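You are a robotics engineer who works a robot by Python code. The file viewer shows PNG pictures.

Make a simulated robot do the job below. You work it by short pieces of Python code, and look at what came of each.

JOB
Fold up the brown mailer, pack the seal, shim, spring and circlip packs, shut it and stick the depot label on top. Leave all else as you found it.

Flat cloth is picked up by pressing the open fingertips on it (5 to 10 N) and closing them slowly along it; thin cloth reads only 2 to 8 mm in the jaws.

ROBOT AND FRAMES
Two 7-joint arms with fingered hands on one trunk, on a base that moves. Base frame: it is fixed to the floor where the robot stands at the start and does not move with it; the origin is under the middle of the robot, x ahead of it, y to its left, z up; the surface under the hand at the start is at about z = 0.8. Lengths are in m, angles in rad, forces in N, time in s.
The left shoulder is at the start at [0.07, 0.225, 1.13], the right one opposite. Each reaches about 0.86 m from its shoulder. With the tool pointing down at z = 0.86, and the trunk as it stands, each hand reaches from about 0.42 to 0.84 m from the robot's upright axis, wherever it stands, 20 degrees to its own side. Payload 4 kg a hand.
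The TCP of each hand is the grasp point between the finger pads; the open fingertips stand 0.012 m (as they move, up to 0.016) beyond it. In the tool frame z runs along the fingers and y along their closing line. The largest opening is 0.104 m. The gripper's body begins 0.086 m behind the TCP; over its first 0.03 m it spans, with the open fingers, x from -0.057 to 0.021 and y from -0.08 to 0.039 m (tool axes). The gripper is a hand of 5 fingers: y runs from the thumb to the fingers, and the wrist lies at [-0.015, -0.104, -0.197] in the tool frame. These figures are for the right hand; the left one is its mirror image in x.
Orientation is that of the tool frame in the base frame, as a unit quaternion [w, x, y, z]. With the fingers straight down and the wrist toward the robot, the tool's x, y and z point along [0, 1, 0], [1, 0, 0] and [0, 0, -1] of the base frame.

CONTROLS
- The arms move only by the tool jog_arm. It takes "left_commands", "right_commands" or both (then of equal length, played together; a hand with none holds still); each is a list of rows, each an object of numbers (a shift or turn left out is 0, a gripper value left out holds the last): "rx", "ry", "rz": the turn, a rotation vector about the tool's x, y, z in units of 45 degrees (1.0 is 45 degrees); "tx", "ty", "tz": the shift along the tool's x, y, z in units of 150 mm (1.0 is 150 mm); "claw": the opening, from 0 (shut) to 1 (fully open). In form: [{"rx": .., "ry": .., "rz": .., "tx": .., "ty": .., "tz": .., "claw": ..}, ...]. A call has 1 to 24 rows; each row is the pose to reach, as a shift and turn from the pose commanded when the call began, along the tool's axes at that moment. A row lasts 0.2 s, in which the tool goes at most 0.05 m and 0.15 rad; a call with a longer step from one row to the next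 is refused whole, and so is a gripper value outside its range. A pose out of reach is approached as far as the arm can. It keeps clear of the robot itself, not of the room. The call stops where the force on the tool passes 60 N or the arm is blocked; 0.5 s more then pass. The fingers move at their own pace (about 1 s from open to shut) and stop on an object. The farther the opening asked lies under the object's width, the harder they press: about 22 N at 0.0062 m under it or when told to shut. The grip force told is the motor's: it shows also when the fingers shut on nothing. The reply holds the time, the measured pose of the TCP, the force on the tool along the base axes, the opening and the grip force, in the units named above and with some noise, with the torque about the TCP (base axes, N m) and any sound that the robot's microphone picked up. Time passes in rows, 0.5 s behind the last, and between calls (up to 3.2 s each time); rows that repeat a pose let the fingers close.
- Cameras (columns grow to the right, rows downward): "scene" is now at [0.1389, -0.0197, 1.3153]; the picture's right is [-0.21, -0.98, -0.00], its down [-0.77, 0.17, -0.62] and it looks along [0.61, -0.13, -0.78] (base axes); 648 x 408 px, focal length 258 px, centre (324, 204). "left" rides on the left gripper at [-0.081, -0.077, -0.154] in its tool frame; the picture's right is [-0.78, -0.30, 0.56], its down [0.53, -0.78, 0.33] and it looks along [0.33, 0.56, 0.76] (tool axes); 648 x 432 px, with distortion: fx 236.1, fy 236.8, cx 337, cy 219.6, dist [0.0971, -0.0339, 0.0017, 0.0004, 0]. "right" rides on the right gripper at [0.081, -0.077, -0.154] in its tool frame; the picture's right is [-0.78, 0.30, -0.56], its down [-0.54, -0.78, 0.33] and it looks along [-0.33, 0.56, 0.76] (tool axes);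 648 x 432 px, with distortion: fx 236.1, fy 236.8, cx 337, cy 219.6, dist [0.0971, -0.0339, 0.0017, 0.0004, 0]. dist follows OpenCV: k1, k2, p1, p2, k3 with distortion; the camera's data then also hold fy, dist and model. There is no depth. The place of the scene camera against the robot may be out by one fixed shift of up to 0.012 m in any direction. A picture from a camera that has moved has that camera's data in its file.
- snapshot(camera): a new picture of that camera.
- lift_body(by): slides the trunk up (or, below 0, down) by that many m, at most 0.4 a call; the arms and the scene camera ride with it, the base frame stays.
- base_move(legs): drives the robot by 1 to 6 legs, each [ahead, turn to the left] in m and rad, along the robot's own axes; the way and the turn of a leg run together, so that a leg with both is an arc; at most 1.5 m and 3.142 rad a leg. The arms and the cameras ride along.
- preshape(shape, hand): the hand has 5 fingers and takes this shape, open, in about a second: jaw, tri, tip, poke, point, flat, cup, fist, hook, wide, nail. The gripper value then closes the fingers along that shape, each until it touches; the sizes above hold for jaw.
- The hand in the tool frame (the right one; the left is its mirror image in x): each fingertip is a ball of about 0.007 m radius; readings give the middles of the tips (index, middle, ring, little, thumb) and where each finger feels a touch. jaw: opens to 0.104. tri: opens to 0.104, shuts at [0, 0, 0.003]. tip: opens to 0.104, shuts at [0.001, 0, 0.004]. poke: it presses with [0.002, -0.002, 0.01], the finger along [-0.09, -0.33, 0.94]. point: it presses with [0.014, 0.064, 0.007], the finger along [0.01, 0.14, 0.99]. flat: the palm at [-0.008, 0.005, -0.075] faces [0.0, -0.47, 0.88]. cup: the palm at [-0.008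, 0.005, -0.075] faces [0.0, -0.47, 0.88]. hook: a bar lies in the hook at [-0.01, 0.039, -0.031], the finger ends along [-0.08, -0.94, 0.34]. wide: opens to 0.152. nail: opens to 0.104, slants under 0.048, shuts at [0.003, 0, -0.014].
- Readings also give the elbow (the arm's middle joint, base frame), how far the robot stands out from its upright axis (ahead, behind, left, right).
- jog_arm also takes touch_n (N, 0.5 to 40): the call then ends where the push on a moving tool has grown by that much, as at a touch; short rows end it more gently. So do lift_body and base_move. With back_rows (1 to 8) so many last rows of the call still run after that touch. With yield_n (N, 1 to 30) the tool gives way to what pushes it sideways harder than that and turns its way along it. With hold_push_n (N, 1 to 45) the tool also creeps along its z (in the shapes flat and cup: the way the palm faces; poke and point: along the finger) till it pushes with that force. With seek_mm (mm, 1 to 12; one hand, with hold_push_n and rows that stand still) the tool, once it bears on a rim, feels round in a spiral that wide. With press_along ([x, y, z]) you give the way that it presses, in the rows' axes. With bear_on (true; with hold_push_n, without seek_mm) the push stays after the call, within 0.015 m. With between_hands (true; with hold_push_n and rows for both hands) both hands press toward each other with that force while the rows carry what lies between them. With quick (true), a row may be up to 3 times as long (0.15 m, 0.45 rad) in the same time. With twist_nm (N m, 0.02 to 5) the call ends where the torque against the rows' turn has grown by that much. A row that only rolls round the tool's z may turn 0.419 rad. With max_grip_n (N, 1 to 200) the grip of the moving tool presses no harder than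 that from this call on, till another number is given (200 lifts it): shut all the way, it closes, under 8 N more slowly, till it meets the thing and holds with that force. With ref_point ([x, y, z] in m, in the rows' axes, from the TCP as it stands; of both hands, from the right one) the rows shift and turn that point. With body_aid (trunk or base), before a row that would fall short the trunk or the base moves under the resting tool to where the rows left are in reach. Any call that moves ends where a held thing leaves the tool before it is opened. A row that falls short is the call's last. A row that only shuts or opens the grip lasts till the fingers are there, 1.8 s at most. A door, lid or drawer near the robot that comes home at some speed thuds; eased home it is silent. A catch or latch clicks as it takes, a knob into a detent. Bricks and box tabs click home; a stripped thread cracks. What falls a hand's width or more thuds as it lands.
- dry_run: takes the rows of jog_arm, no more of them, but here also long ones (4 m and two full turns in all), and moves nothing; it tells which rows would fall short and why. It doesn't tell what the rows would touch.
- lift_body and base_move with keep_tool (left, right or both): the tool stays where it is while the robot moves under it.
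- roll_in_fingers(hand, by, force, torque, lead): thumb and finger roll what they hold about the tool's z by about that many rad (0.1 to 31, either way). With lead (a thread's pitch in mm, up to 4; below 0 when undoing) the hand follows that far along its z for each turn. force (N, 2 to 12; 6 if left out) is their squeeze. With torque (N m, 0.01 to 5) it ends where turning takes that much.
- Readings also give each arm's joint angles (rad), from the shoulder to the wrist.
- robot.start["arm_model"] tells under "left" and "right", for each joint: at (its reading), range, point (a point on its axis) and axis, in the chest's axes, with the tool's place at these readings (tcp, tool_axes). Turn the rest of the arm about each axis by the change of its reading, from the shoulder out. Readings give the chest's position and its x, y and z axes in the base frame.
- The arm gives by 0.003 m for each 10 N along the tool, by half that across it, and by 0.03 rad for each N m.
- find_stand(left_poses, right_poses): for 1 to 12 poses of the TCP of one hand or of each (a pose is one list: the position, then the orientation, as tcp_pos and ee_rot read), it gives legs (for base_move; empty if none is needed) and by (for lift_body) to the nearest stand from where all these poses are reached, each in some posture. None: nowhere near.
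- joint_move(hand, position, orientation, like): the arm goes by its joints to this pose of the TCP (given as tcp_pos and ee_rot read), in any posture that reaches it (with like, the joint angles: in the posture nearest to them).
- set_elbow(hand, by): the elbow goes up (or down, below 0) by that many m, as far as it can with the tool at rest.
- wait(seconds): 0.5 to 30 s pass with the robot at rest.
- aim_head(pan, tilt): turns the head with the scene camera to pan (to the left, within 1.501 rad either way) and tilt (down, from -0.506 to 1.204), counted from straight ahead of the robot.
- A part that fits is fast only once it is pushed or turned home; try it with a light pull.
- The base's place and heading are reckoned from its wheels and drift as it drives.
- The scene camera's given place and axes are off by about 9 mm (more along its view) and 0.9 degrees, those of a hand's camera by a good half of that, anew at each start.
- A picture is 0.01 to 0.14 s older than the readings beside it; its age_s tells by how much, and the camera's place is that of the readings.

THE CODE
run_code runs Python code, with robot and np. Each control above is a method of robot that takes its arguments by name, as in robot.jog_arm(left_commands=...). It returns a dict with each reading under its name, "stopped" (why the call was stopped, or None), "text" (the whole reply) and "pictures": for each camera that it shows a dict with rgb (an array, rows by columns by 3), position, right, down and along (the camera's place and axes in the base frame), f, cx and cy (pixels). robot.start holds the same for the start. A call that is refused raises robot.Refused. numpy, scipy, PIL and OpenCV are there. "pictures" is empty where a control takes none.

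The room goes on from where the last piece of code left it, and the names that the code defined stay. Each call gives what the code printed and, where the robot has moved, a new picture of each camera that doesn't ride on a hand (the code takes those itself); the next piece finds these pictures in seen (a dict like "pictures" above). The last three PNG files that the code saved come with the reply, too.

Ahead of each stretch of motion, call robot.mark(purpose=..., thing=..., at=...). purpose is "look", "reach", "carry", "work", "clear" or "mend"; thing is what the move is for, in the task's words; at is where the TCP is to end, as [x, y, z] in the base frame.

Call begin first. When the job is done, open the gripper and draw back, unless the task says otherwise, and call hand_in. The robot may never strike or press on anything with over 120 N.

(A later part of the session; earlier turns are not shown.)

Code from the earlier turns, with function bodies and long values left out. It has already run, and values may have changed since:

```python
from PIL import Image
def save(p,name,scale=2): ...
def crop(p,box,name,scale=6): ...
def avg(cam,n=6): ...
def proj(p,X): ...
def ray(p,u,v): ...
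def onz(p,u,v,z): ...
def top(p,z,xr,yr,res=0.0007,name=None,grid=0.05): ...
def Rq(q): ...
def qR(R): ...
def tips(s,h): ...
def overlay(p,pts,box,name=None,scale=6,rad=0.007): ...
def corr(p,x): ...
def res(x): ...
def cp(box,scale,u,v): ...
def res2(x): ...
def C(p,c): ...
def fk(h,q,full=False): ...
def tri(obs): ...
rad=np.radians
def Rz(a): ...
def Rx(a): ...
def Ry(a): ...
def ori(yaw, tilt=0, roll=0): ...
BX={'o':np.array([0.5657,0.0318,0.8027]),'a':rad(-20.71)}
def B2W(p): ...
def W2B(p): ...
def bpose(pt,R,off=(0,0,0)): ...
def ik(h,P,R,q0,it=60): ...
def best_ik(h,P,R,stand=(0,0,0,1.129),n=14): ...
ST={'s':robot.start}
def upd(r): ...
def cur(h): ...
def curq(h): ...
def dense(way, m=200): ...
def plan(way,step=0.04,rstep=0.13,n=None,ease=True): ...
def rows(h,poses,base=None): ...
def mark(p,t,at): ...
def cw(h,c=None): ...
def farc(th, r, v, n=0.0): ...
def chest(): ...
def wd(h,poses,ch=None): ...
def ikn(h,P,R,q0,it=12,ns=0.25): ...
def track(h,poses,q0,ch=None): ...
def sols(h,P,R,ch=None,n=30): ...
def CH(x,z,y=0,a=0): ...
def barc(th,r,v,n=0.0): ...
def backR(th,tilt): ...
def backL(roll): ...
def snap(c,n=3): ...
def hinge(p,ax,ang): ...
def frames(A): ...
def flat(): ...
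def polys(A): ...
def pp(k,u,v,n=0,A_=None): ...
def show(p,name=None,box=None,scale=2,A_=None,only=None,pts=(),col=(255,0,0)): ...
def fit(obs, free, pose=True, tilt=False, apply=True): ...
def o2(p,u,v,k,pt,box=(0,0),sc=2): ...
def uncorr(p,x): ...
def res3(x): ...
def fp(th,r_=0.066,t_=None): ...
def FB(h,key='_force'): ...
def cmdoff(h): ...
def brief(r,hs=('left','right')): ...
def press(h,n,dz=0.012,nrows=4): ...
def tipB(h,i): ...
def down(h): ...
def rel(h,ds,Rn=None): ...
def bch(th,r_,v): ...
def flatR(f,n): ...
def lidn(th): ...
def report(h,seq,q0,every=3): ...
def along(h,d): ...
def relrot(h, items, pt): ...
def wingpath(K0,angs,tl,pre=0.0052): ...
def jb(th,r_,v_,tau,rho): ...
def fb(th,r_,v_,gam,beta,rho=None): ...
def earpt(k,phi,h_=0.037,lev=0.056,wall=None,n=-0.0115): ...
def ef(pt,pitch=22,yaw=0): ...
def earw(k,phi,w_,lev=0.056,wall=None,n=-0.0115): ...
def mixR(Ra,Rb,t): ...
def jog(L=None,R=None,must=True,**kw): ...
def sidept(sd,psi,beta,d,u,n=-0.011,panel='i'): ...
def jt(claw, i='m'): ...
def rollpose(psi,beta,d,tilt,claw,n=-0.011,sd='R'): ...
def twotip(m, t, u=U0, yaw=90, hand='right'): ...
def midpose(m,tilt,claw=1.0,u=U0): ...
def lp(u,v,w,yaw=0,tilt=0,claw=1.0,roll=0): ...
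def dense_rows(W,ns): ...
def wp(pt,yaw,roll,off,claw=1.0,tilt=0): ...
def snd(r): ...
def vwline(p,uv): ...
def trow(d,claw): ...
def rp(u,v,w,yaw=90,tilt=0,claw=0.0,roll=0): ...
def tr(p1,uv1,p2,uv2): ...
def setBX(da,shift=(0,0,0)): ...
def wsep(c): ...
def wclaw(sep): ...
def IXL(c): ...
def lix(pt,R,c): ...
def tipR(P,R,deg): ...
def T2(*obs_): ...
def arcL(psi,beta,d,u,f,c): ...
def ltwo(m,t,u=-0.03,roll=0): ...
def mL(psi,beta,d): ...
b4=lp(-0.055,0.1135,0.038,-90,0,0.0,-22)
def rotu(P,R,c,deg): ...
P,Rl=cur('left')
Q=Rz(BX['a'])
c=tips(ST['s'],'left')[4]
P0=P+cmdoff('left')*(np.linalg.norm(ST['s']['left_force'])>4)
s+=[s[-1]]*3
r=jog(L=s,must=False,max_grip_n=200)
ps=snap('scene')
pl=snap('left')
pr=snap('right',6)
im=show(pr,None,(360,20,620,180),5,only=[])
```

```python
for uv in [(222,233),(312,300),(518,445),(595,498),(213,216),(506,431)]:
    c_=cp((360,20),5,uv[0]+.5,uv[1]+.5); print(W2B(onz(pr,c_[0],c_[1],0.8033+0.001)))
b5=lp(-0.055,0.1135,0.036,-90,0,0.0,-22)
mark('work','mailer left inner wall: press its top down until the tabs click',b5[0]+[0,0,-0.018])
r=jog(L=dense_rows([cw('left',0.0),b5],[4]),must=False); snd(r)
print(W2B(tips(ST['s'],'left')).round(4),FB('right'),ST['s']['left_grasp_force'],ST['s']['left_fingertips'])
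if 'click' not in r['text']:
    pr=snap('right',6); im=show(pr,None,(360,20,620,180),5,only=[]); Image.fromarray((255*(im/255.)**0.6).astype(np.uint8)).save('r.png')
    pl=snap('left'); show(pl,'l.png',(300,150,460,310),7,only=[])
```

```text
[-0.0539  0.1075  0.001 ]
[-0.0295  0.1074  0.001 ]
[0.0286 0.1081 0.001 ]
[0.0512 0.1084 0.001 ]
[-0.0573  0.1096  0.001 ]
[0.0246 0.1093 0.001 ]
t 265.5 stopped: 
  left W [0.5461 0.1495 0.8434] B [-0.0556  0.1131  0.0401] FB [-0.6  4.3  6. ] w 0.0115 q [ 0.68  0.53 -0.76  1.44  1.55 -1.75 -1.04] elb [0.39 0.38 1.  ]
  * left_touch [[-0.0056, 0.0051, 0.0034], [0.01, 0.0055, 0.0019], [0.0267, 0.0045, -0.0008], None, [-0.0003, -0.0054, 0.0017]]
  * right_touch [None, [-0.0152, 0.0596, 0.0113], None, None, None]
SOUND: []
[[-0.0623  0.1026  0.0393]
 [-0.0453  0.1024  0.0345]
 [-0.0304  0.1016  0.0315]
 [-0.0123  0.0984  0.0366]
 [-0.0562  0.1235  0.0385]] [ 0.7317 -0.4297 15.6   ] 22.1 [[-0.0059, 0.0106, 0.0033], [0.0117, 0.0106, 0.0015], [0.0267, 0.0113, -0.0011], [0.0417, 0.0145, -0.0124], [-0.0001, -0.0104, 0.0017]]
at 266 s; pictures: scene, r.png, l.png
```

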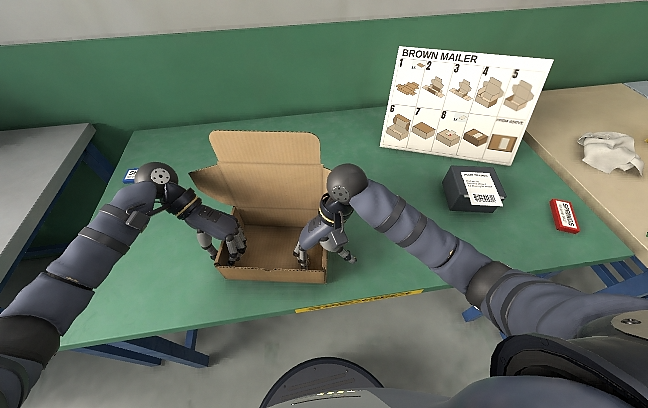

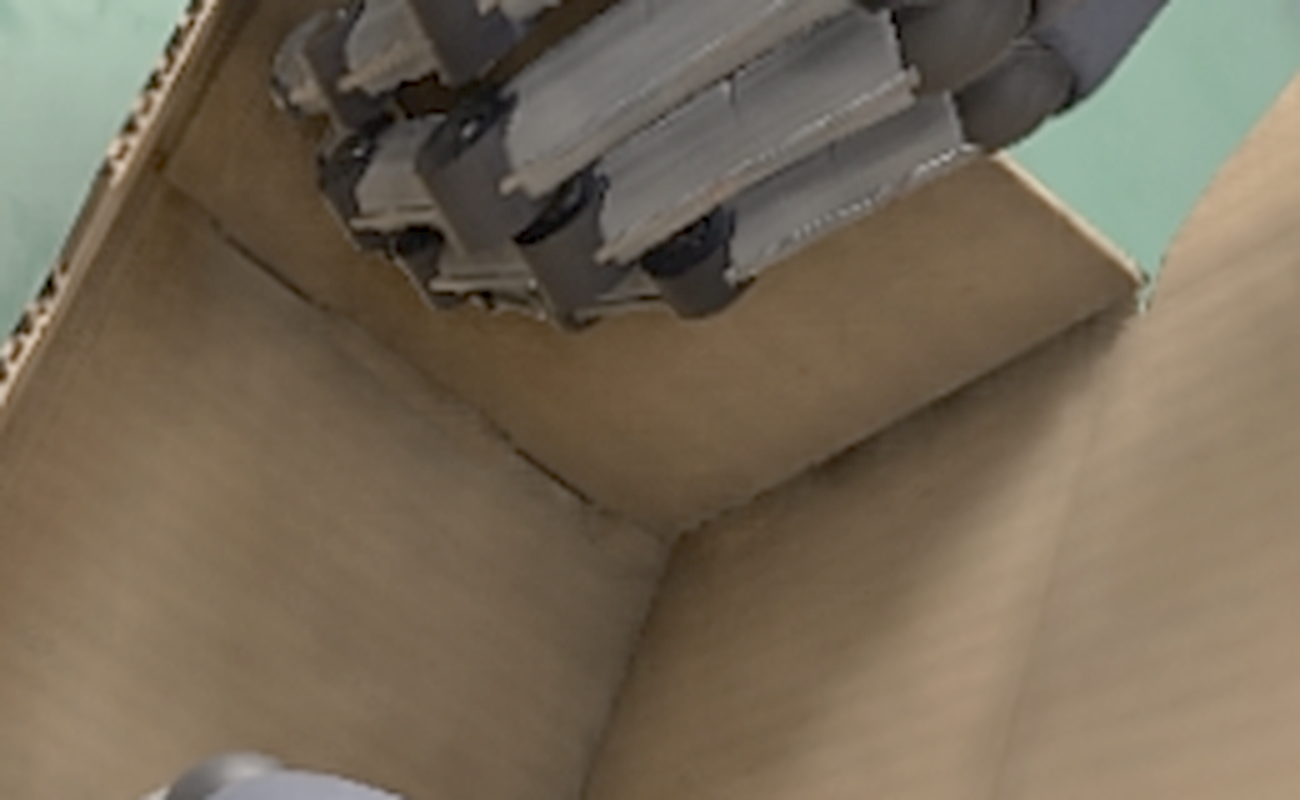

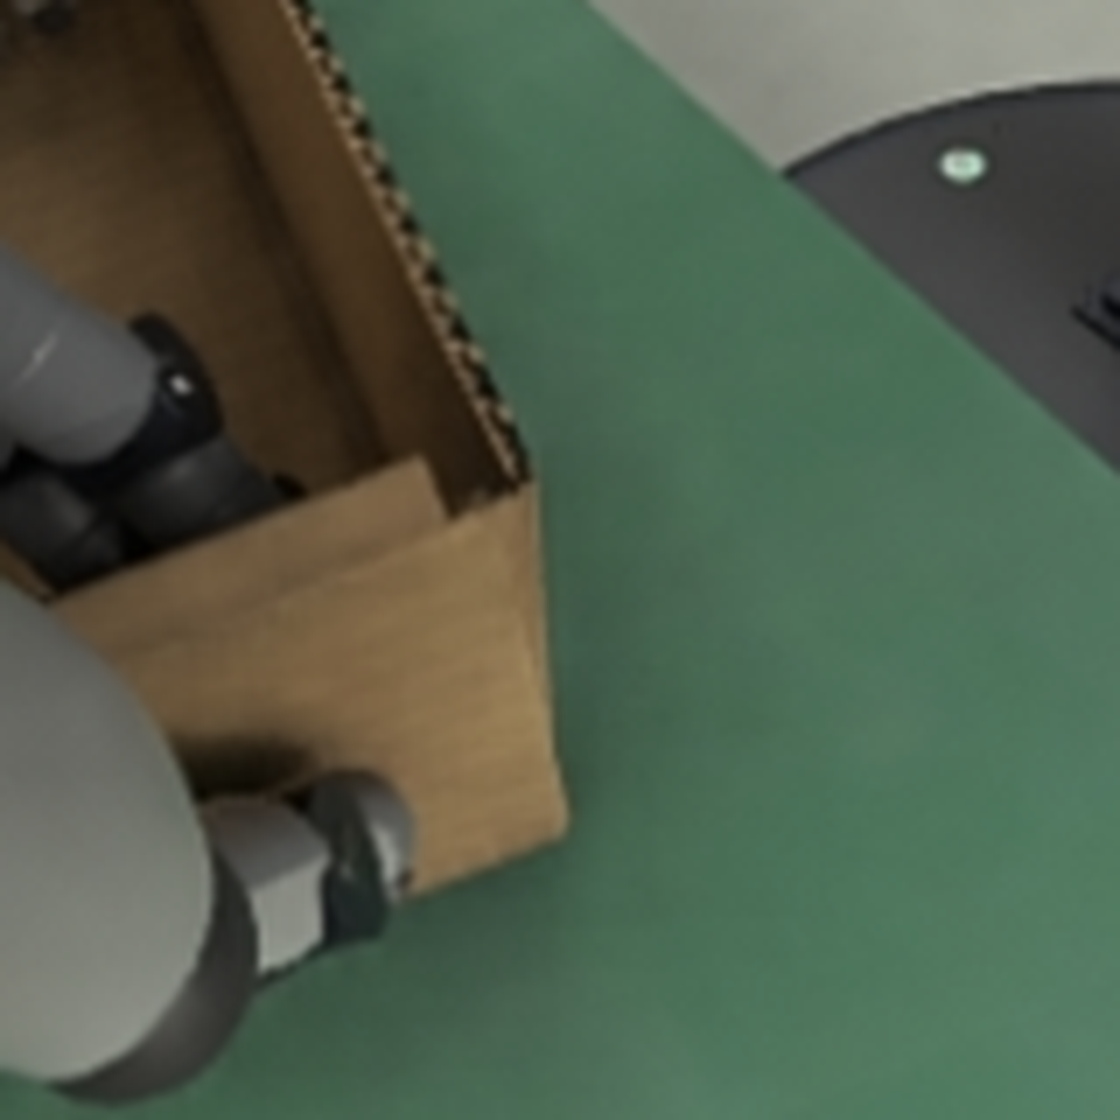

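```python
P,Rl=cur('left'); P0=P+cmdoff('left')
k=(*rotu(P0,Rl,P0,3),0.0)
r=jog(L=[k]*10,hold_push_n=44,bear_on=True,press_along=(Rl.T@np.array([0,0,-1.])).tolist(),max_grip_n=11,must=False); snd(r)
print(W2B(tips(ST['s'],'left')).round(4),FB('right'),ST['s']['left_grasp_force'],ST['s']['left_fingertips'])
ps=snap('scene');pr=snap('right',6); im=show(pr,None,(360,20,620,180),5,only=[]); Image.fromarray((255*(im/255.)**0.6).astype(np.uint8)).save('r.png')
pl=snap('left'); show(pl,'l.png',(300,150,460,310),7,only=[]); show(ps,'s.png',(150,130,370,310),6,only=[])
```

```text
t 267.8 stopped: 
  left W [0.5509 0.146  0.82  ] B [-0.05    0.111   0.0167] FB [-2.2  3.9 41.7] w 0.0133 q [ 0.66  0.53 -0.78  1.45  1.47 -1.67 -1.08] elb [0.38 0.38 1.  ]
  * left_mean force [0.06, 4.83, 28.26]
  * left_still pressing with 44
  * left_touch [[-0.0056, 0.004, 0.0024], [0.0105, 0.0051, 0.0035], [0.0305, 0.0069, 0.0033], None, [-0.0039, -0.0078, 0.0019]]
  * right_mean force [1.88, -1.31, 14.34]
  * right_touch [None, [-0.016, 0.0631, 0.0108], None, None, None]
SOUND: []
[[-0.0566  0.1022  0.0163]
 [-0.0393  0.1006  0.0114]
 [-0.0248  0.1007  0.0079]
 [-0.0053  0.0962  0.0151]
 [-0.0548  0.123   0.0161]] [ 2.7932 -0.4102 13.1   ] 11.1 [[-0.0062, 0.0088, 0.002], [0.0117, 0.0106, 0.0015], [0.0266, 0.0106, 0.0005], [0.043, 0.0148, -0.0123], [-0.0042, -0.012, 0.0025]]
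at 268 s; pictures: scene, r.png, l.png, s.png
```

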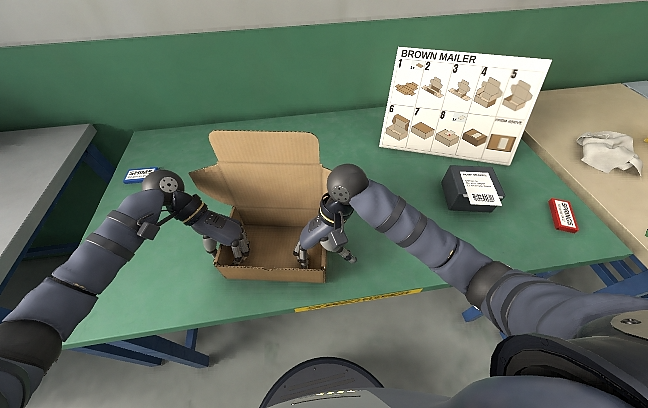

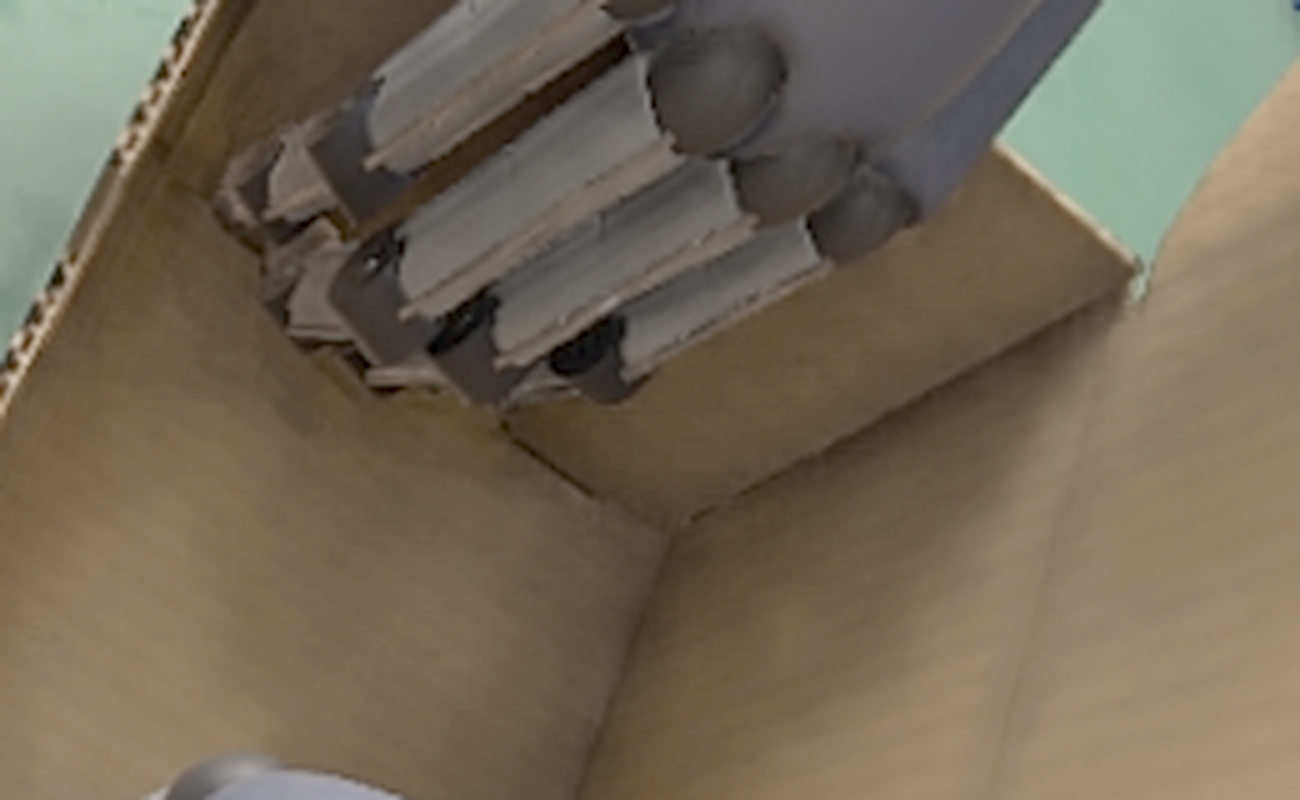

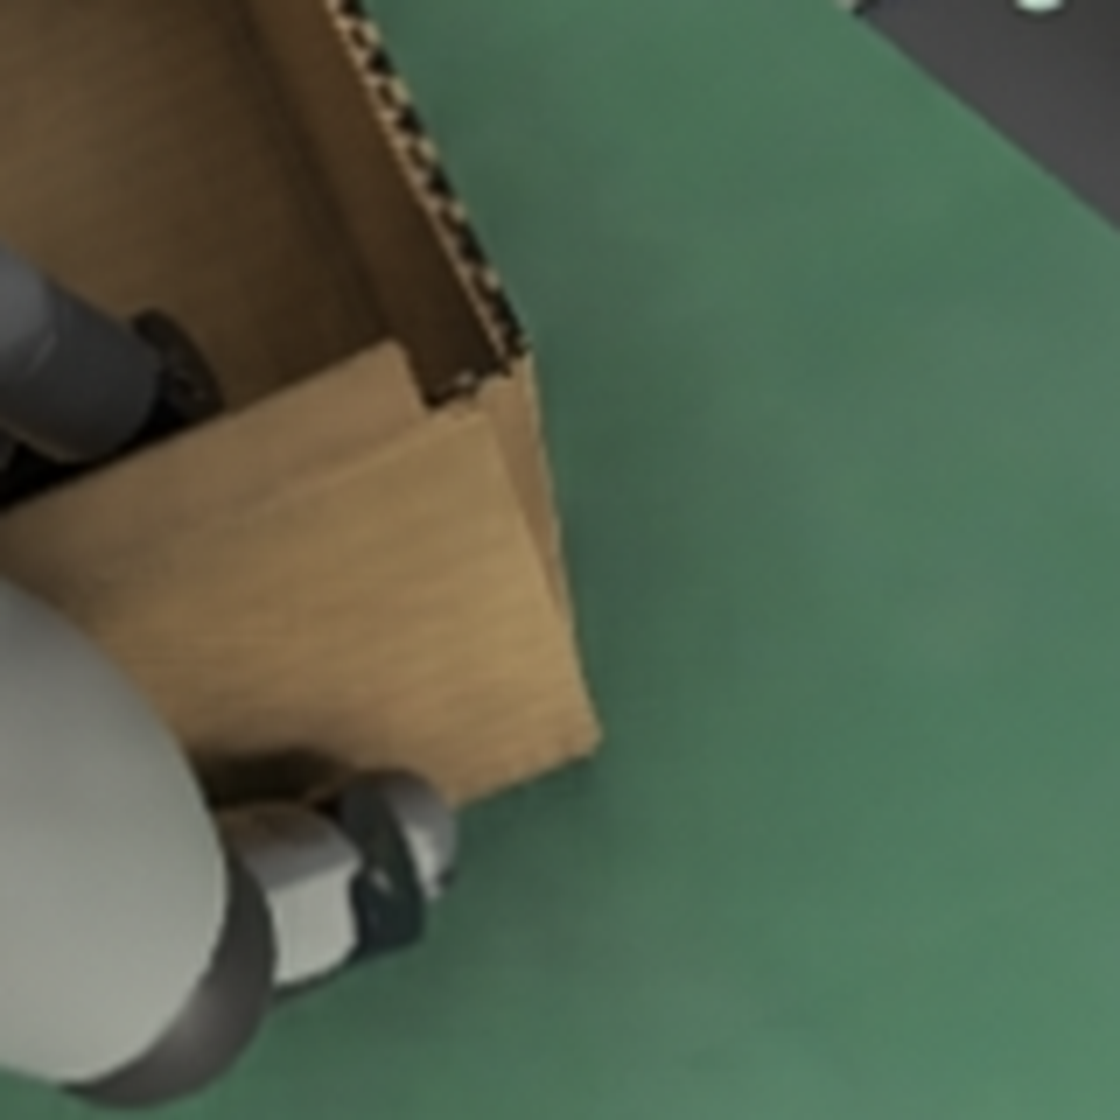

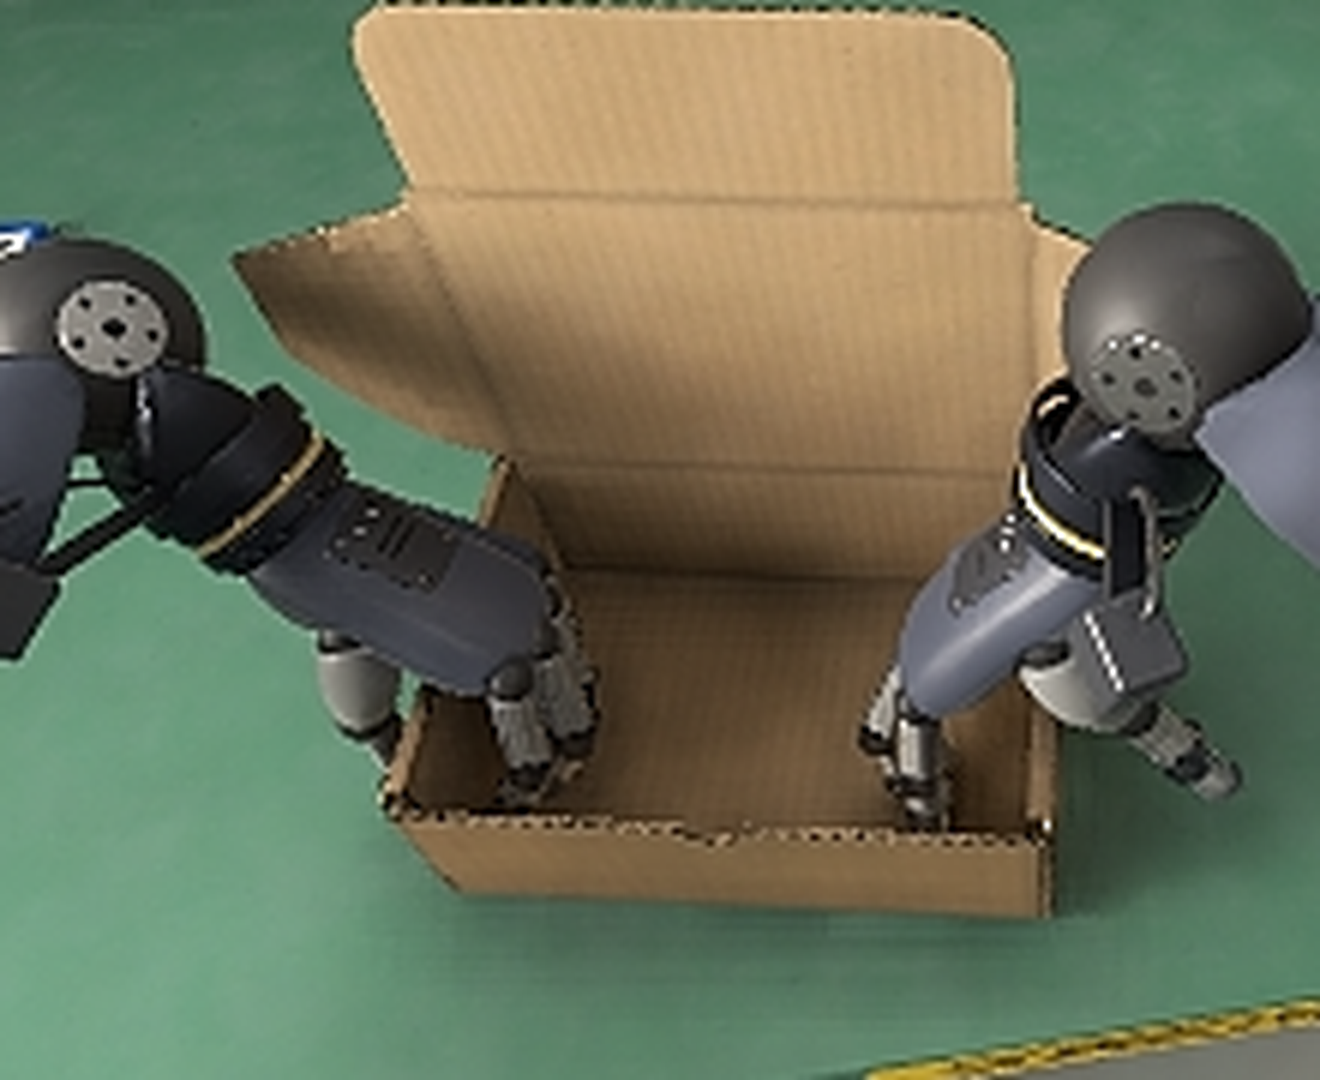

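```python
Q=Rz(BX['a'])
for nm,F,Tq in (('right at click',np.array([-1.1,-3.6,41.7]),np.array([-0.55,-1.43,0.26])),('left now',np.array(ST['s']['left_force']),np.array(ST['s']['left_torque']))):
    Fb=Q.T@F; Tb=Q.T@Tq; print(nm,Fb.round(1),Tb.round(2),'CoP u',-Tb[1]/Fb[2],'v',Tb[0]/Fb[2])
pr=snap('right',16); im=show(pr,None,(440,85,520,145),16,only=[]); im=im.astype(float); im=(im-im.min())/(im.max()-im.min()); Image.fromarray((255*im).astype(np.uint8)).save('r.png')
im=show(pr,None,(540,20,620,100),14,only=[]); Image.fromarray((255*(im/255.)**0.7).astype(np.uint8)).save('r2.png')
pl=snap('left',12); show(pl,'l.png',(335,185,395,235),18,only=[])
```

```text
right at click [-0.2 -3.8 41.7] [-0.17 -1.52  0.26] CoP u 0.036508271646623035 v -0.004133730858032396
left now [-2.2  3.9 41.7] [ 0.1  -1.95 -0.17] CoP u 0.04668278486131912 v 0.0024768390158745853
at 268 s; pictures: r.png, r2.png, l.png
```

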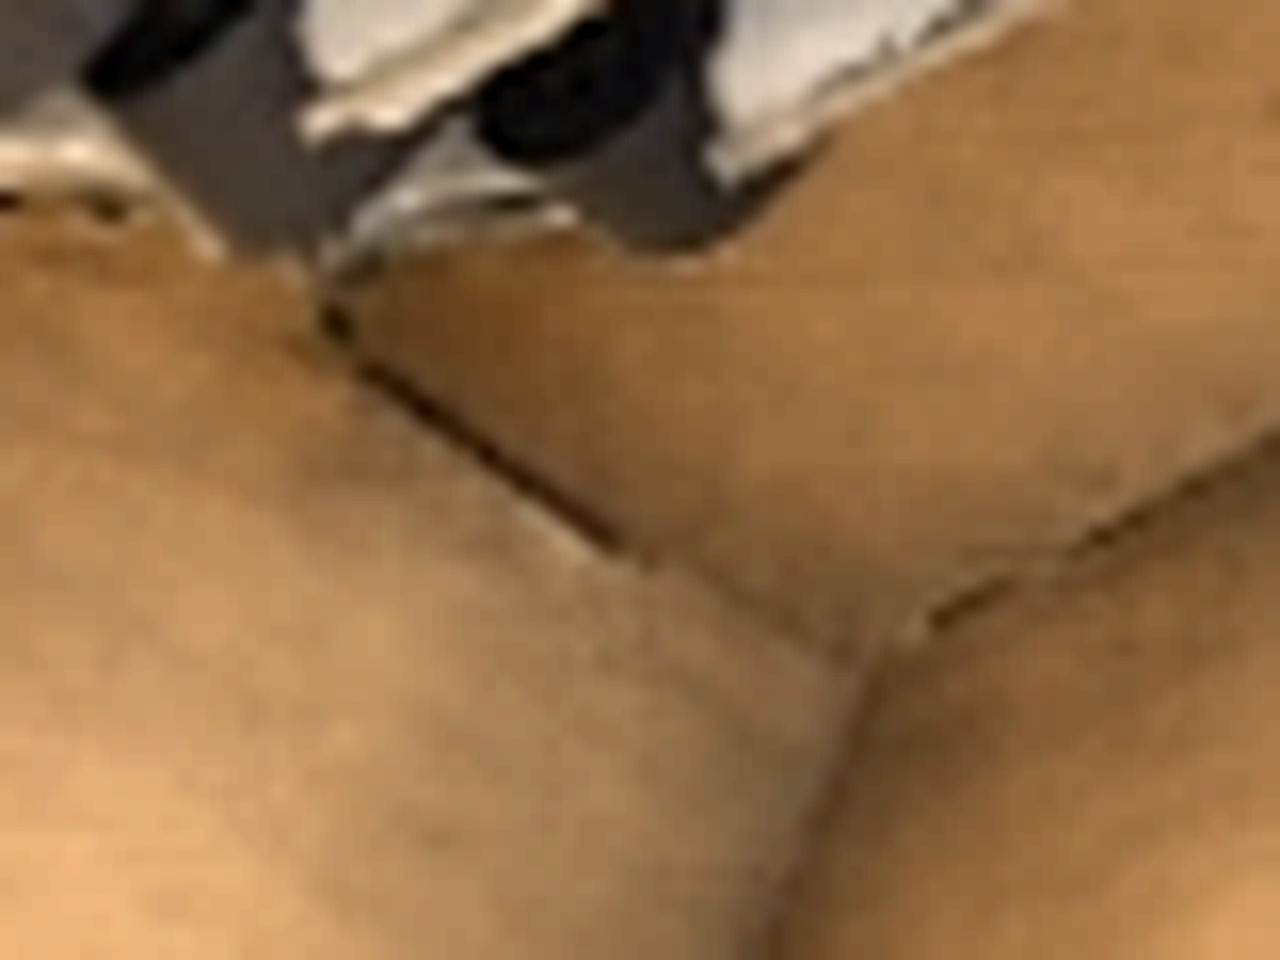

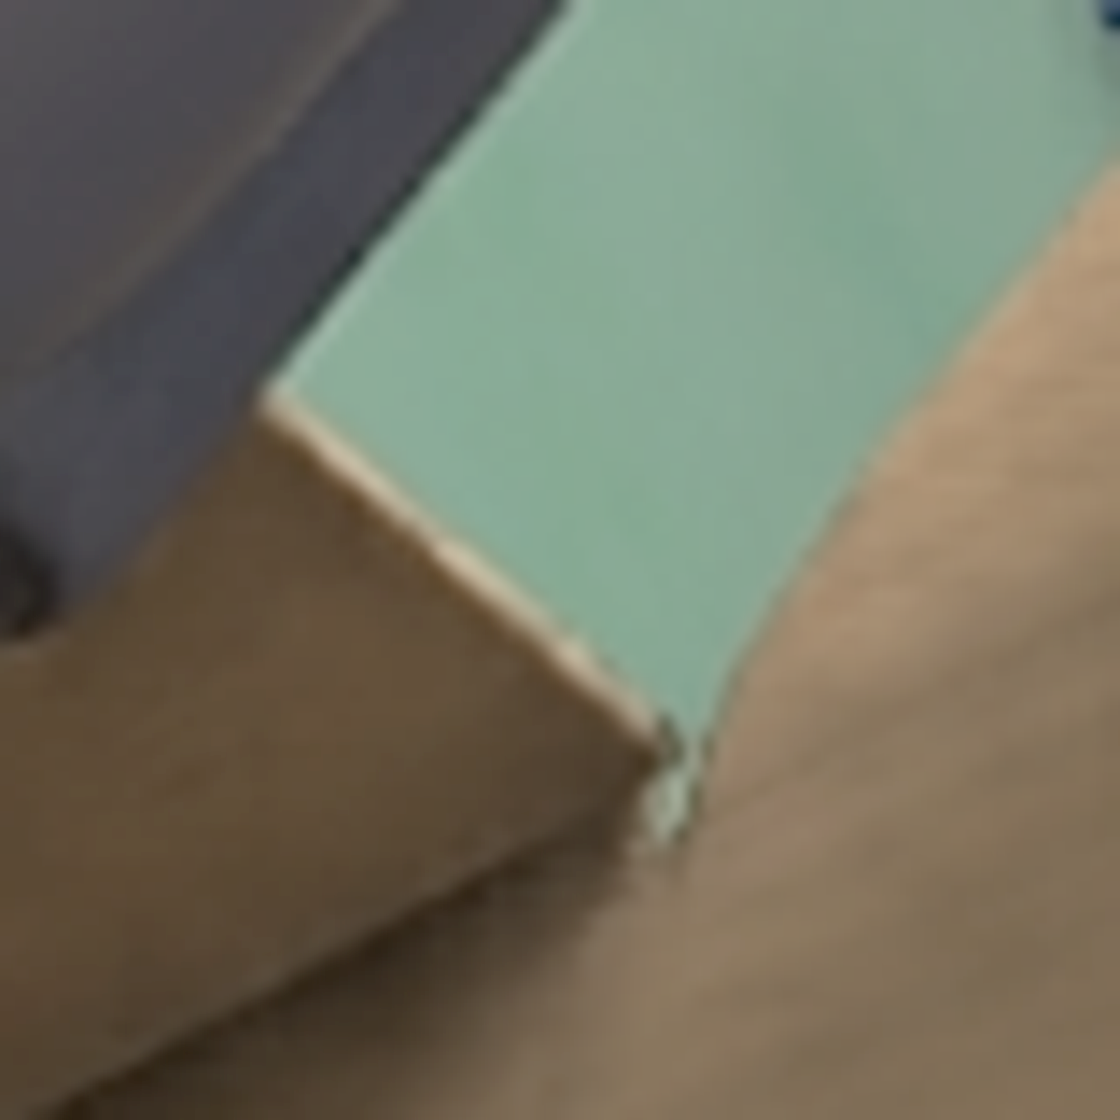

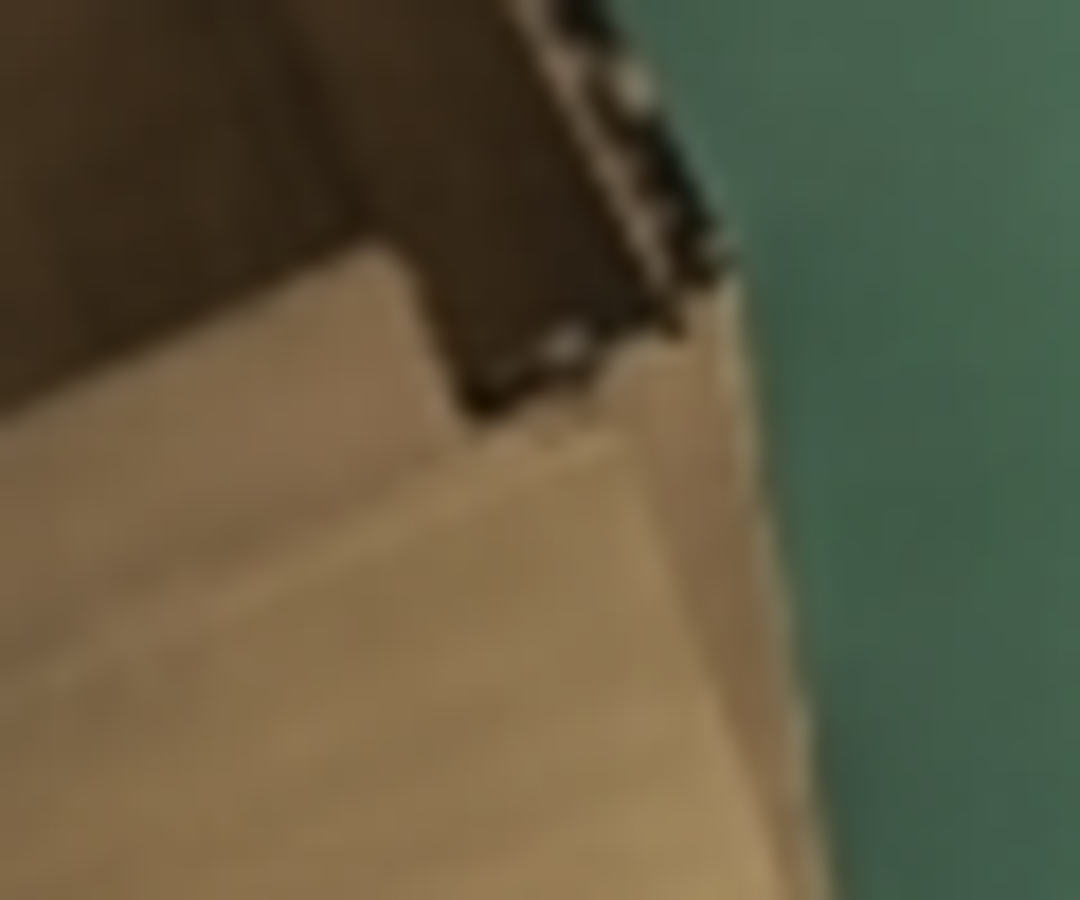

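```python
P,Rl=cur('left'); P0=P+cmdoff('left')
mark('work','mailer left inner wall: press it out against the ears and down',P)
r=jog(L=[(P0,Rl,0.0)]*6,hold_push_n=40,bear_on=True,press_along=(Rl.T@np.array([0,0,-1.])).tolist(),max_grip_n=200,must=False); snd(r)
print(W2B(tips(ST['s'],'left')).round(4),FB('right'),ST['s']['left_grasp_force'],ST['s']['left_fingertips'])
ps=snap('scene');show(ps,'s.png',(150,130,370,310),6,only=[])
pr=snap('right',16); im=show(pr,None,(440,85,520,145),16,only=[]); im=im.astype(float); im=(im-im.min())/(im.max()-im.min()); Image.fromarray((255*im).astype(np.uint8)).save('r.png')
pl=snap('left',12); show(pl,'l.png',(335,185,395,235),18,only=[])
```

```text
t 269.5 stopped: 
  left W [0.5513 0.1461 0.8206] B [-0.0497  0.1112  0.0173] FB [-3.2  4.  41. ] w 0.0117 q [ 0.66  0.53 -0.78  1.45  1.47 -1.68 -1.09] elb [0.38 0.38 1.  ]
  * left_mean force [-1.21, 5.33, 40.79]
  * left_still pressing with 40
  * left_touch [[-0.0048, 0.0046, 0.0032], [0.0114, 0.0049, 0.0024], [0.0288, 0.0054, 0.001], None, [-0.0036, -0.0059, 0.002]]
  * right_mean force [3.58, -1.37, 13.41]
  * right_touch [None, [-0.0146, 0.0617, 0.0115], None, None, None]
SOUND: []
[[-0.0546  0.102   0.0161]
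 [-0.039   0.1007  0.0119]
 [-0.0235  0.0993  0.0086]
 [-0.0051  0.0961  0.0156]
 [-0.0546  0.1219  0.0163]] [ 5.1914 -0.0965 12.6   ] 21.7 [[-0.0044, 0.0092, 0.0022], [0.0117, 0.0106, 0.0015], [0.0275, 0.012, 0.0], [0.043, 0.0148, -0.0123], [-0.0043, -0.0106, 0.0029]]
at 270 s; pictures: scene, s.png, r.png, l.png
```

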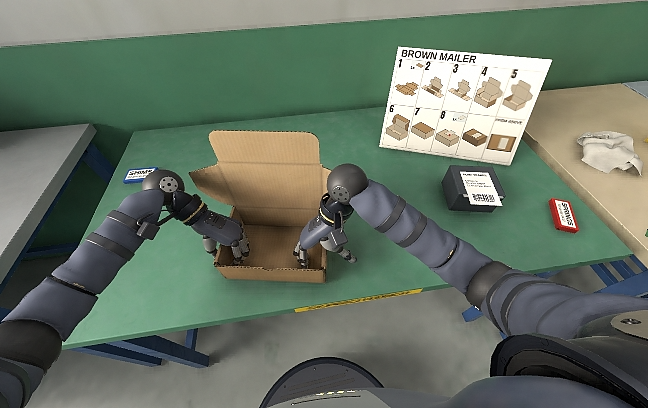

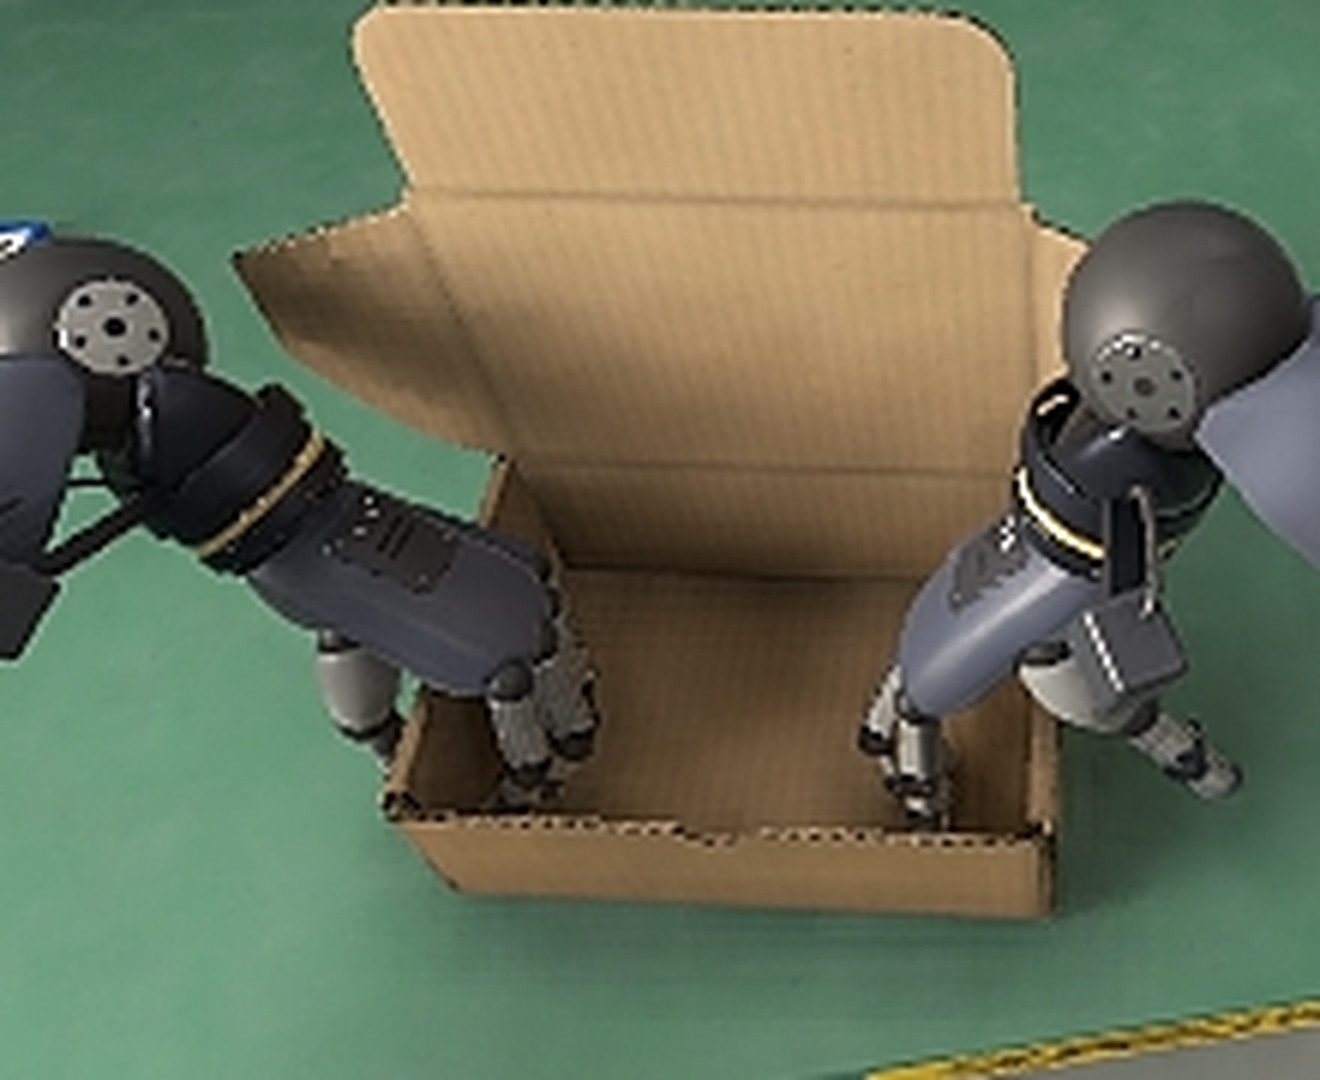

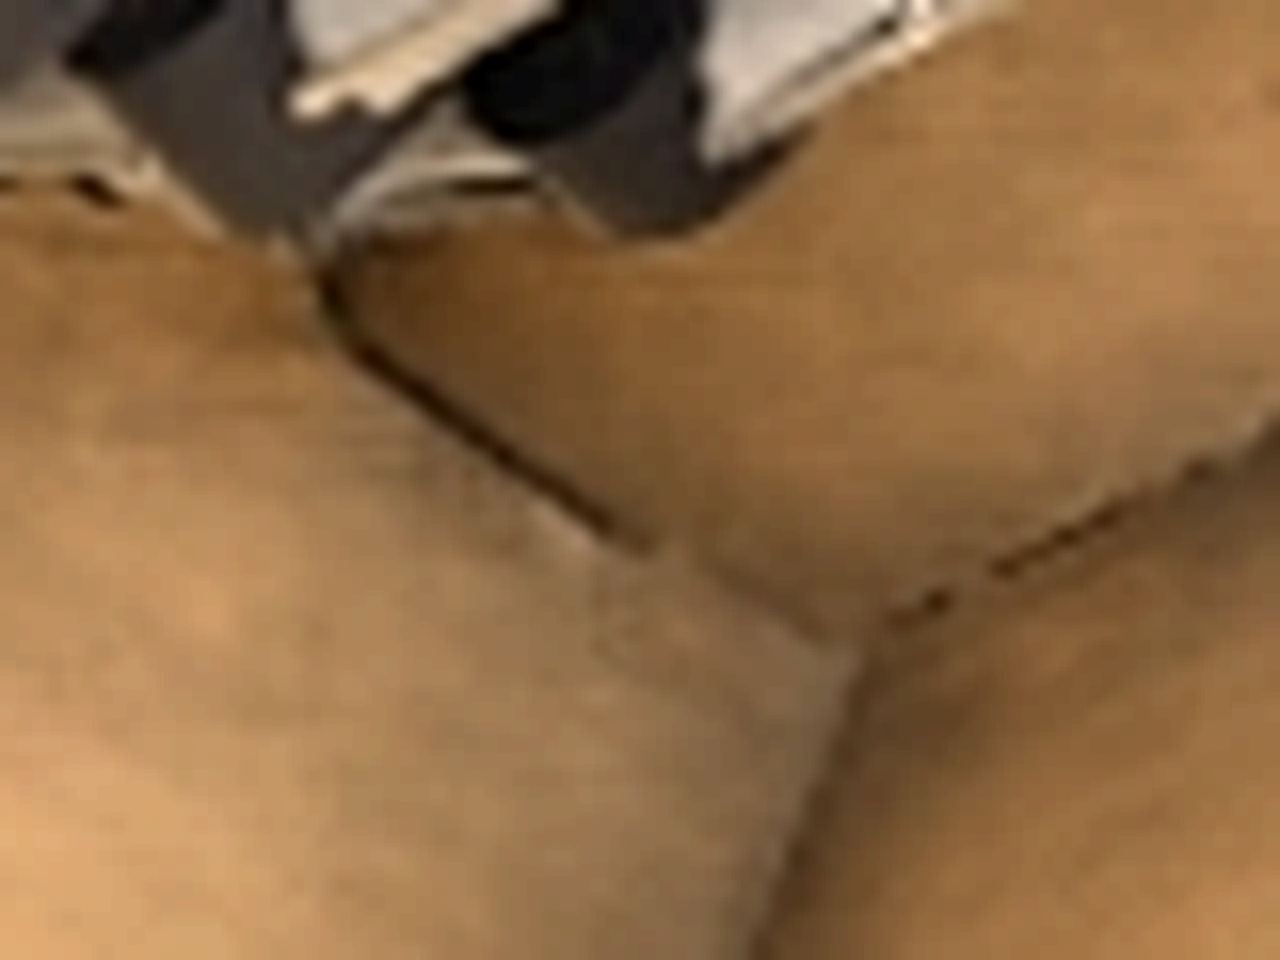

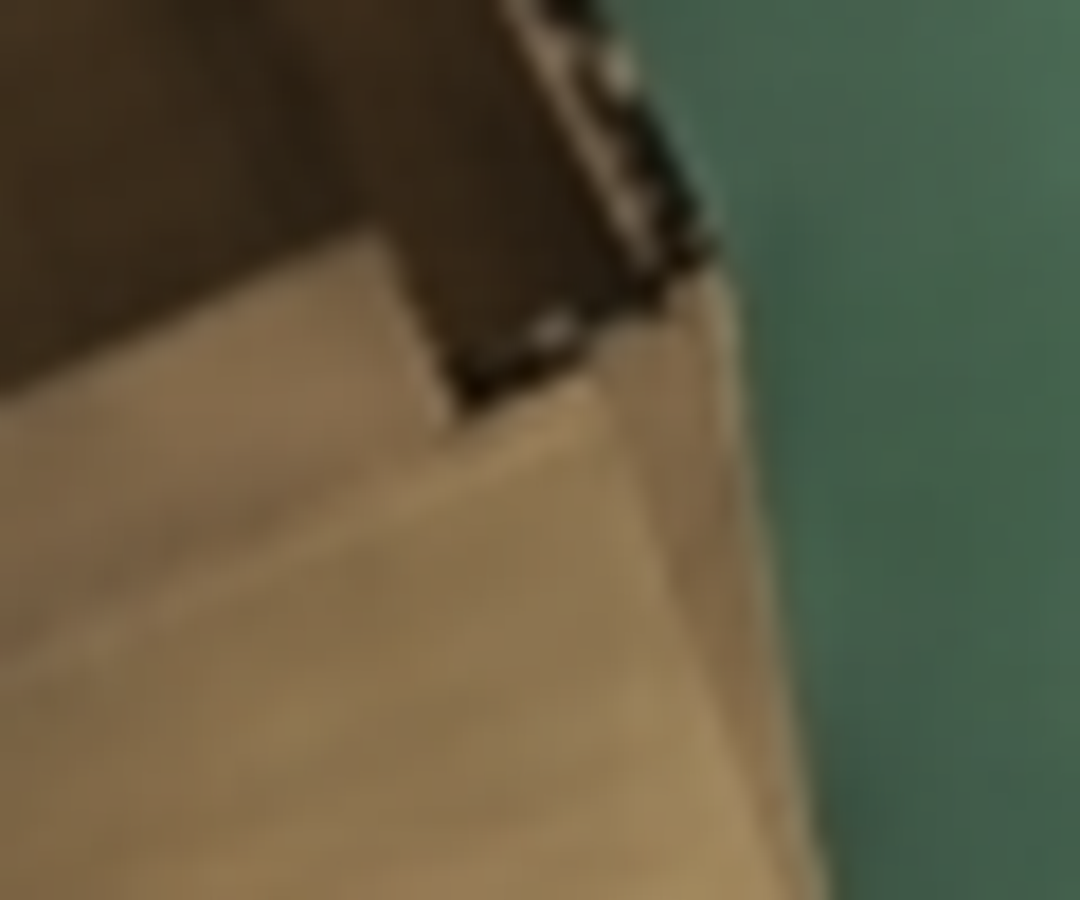

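```python
PRprev=pr
P,Rl=cur('left'); off=cmdoff('left'); print(off, (Rz(BX['a']).T@Rl).round(3))
c=tips(ST['s'],'left')[4]
s=[(*rotu(P+off*(1-f)+np.array([0,0,0.0015])*f,Rl,c,-8*g),0.0) for f,g in ((0.3,0),(0.6,0.1),(0.85,0.35),(1,0.7),(1,1))]; s+=[s[-1]]*2
mark('work','mailer left inner wall: slide its tabs out to the slots',s[-1][0])
r=jog(L=s,must=False); snd(r)
print(W2B(tips(ST['s'],'left')).round(4),FB('right'),ST['s']['left_grasp_force'],ST['s']['left_fingertips'])
ps=snap('scene');show(ps,'s.png',(150,130,370,310),6,only=[])
pr=snap('right',16); im=show(pr,None,(440,85,520,145),16,only=[]); im=im.astype(float); im=(im-im.min())/(im.max()-im.min()); Image.fromarray((255*im).astype(np.uint8)).save('r.png')
pl=snap('left',12); show(pl,'l.png',(300,150,460,310),7,only=[])
```

```text
[-0.006   0.005  -0.0208] [[ 0.955 -0.008 -0.297]
 [ 0.005 -0.999  0.044]
 [-0.297 -0.044 -0.954]]
t 271.4 stopped: 
  left W [0.5526 0.1438 0.8244] B [-0.0478  0.1093  0.0211] FB [-6.5 -0.1  1.8] w 0.0081 q [ 0.66  0.51 -0.75  1.37  1.55 -1.72 -1.16] elb [0.39 0.37 1.  ]
  * left_mean force [-7.51, 1.33, 1.85]
  * left_touch [[-0.0055, 0.0021, 0.0024], [0.0113, 0.002, 0.0004], [0.0276, 0.0009, -0.0006], None, [-0.0021, -0.0095, 0.0029]]
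  * right_mean force [3.81, -0.48, 13.1]
  * right_touch [None, [-0.0156, 0.0627, 0.012], None, None, None]
SOUND: []
[[-0.0539  0.1025  0.0216]
 [-0.0384  0.101   0.0165]
 [-0.0226  0.0997  0.0138]
 [-0.0037  0.0929  0.0195]
 [-0.0513  0.1239  0.0176]] [ 3.1725  0.5151 14.3   ] 22.4 [[-0.0055, 0.007, 0.0019], [0.0108, 0.0077, 0.0016], [0.0267, 0.0083, -0.001], [0.043, 0.0148, -0.0123], [-0.0029, -0.0147, 0.0037]]
at 271 s; pictures: scene, s.png, r.png, l.png
```

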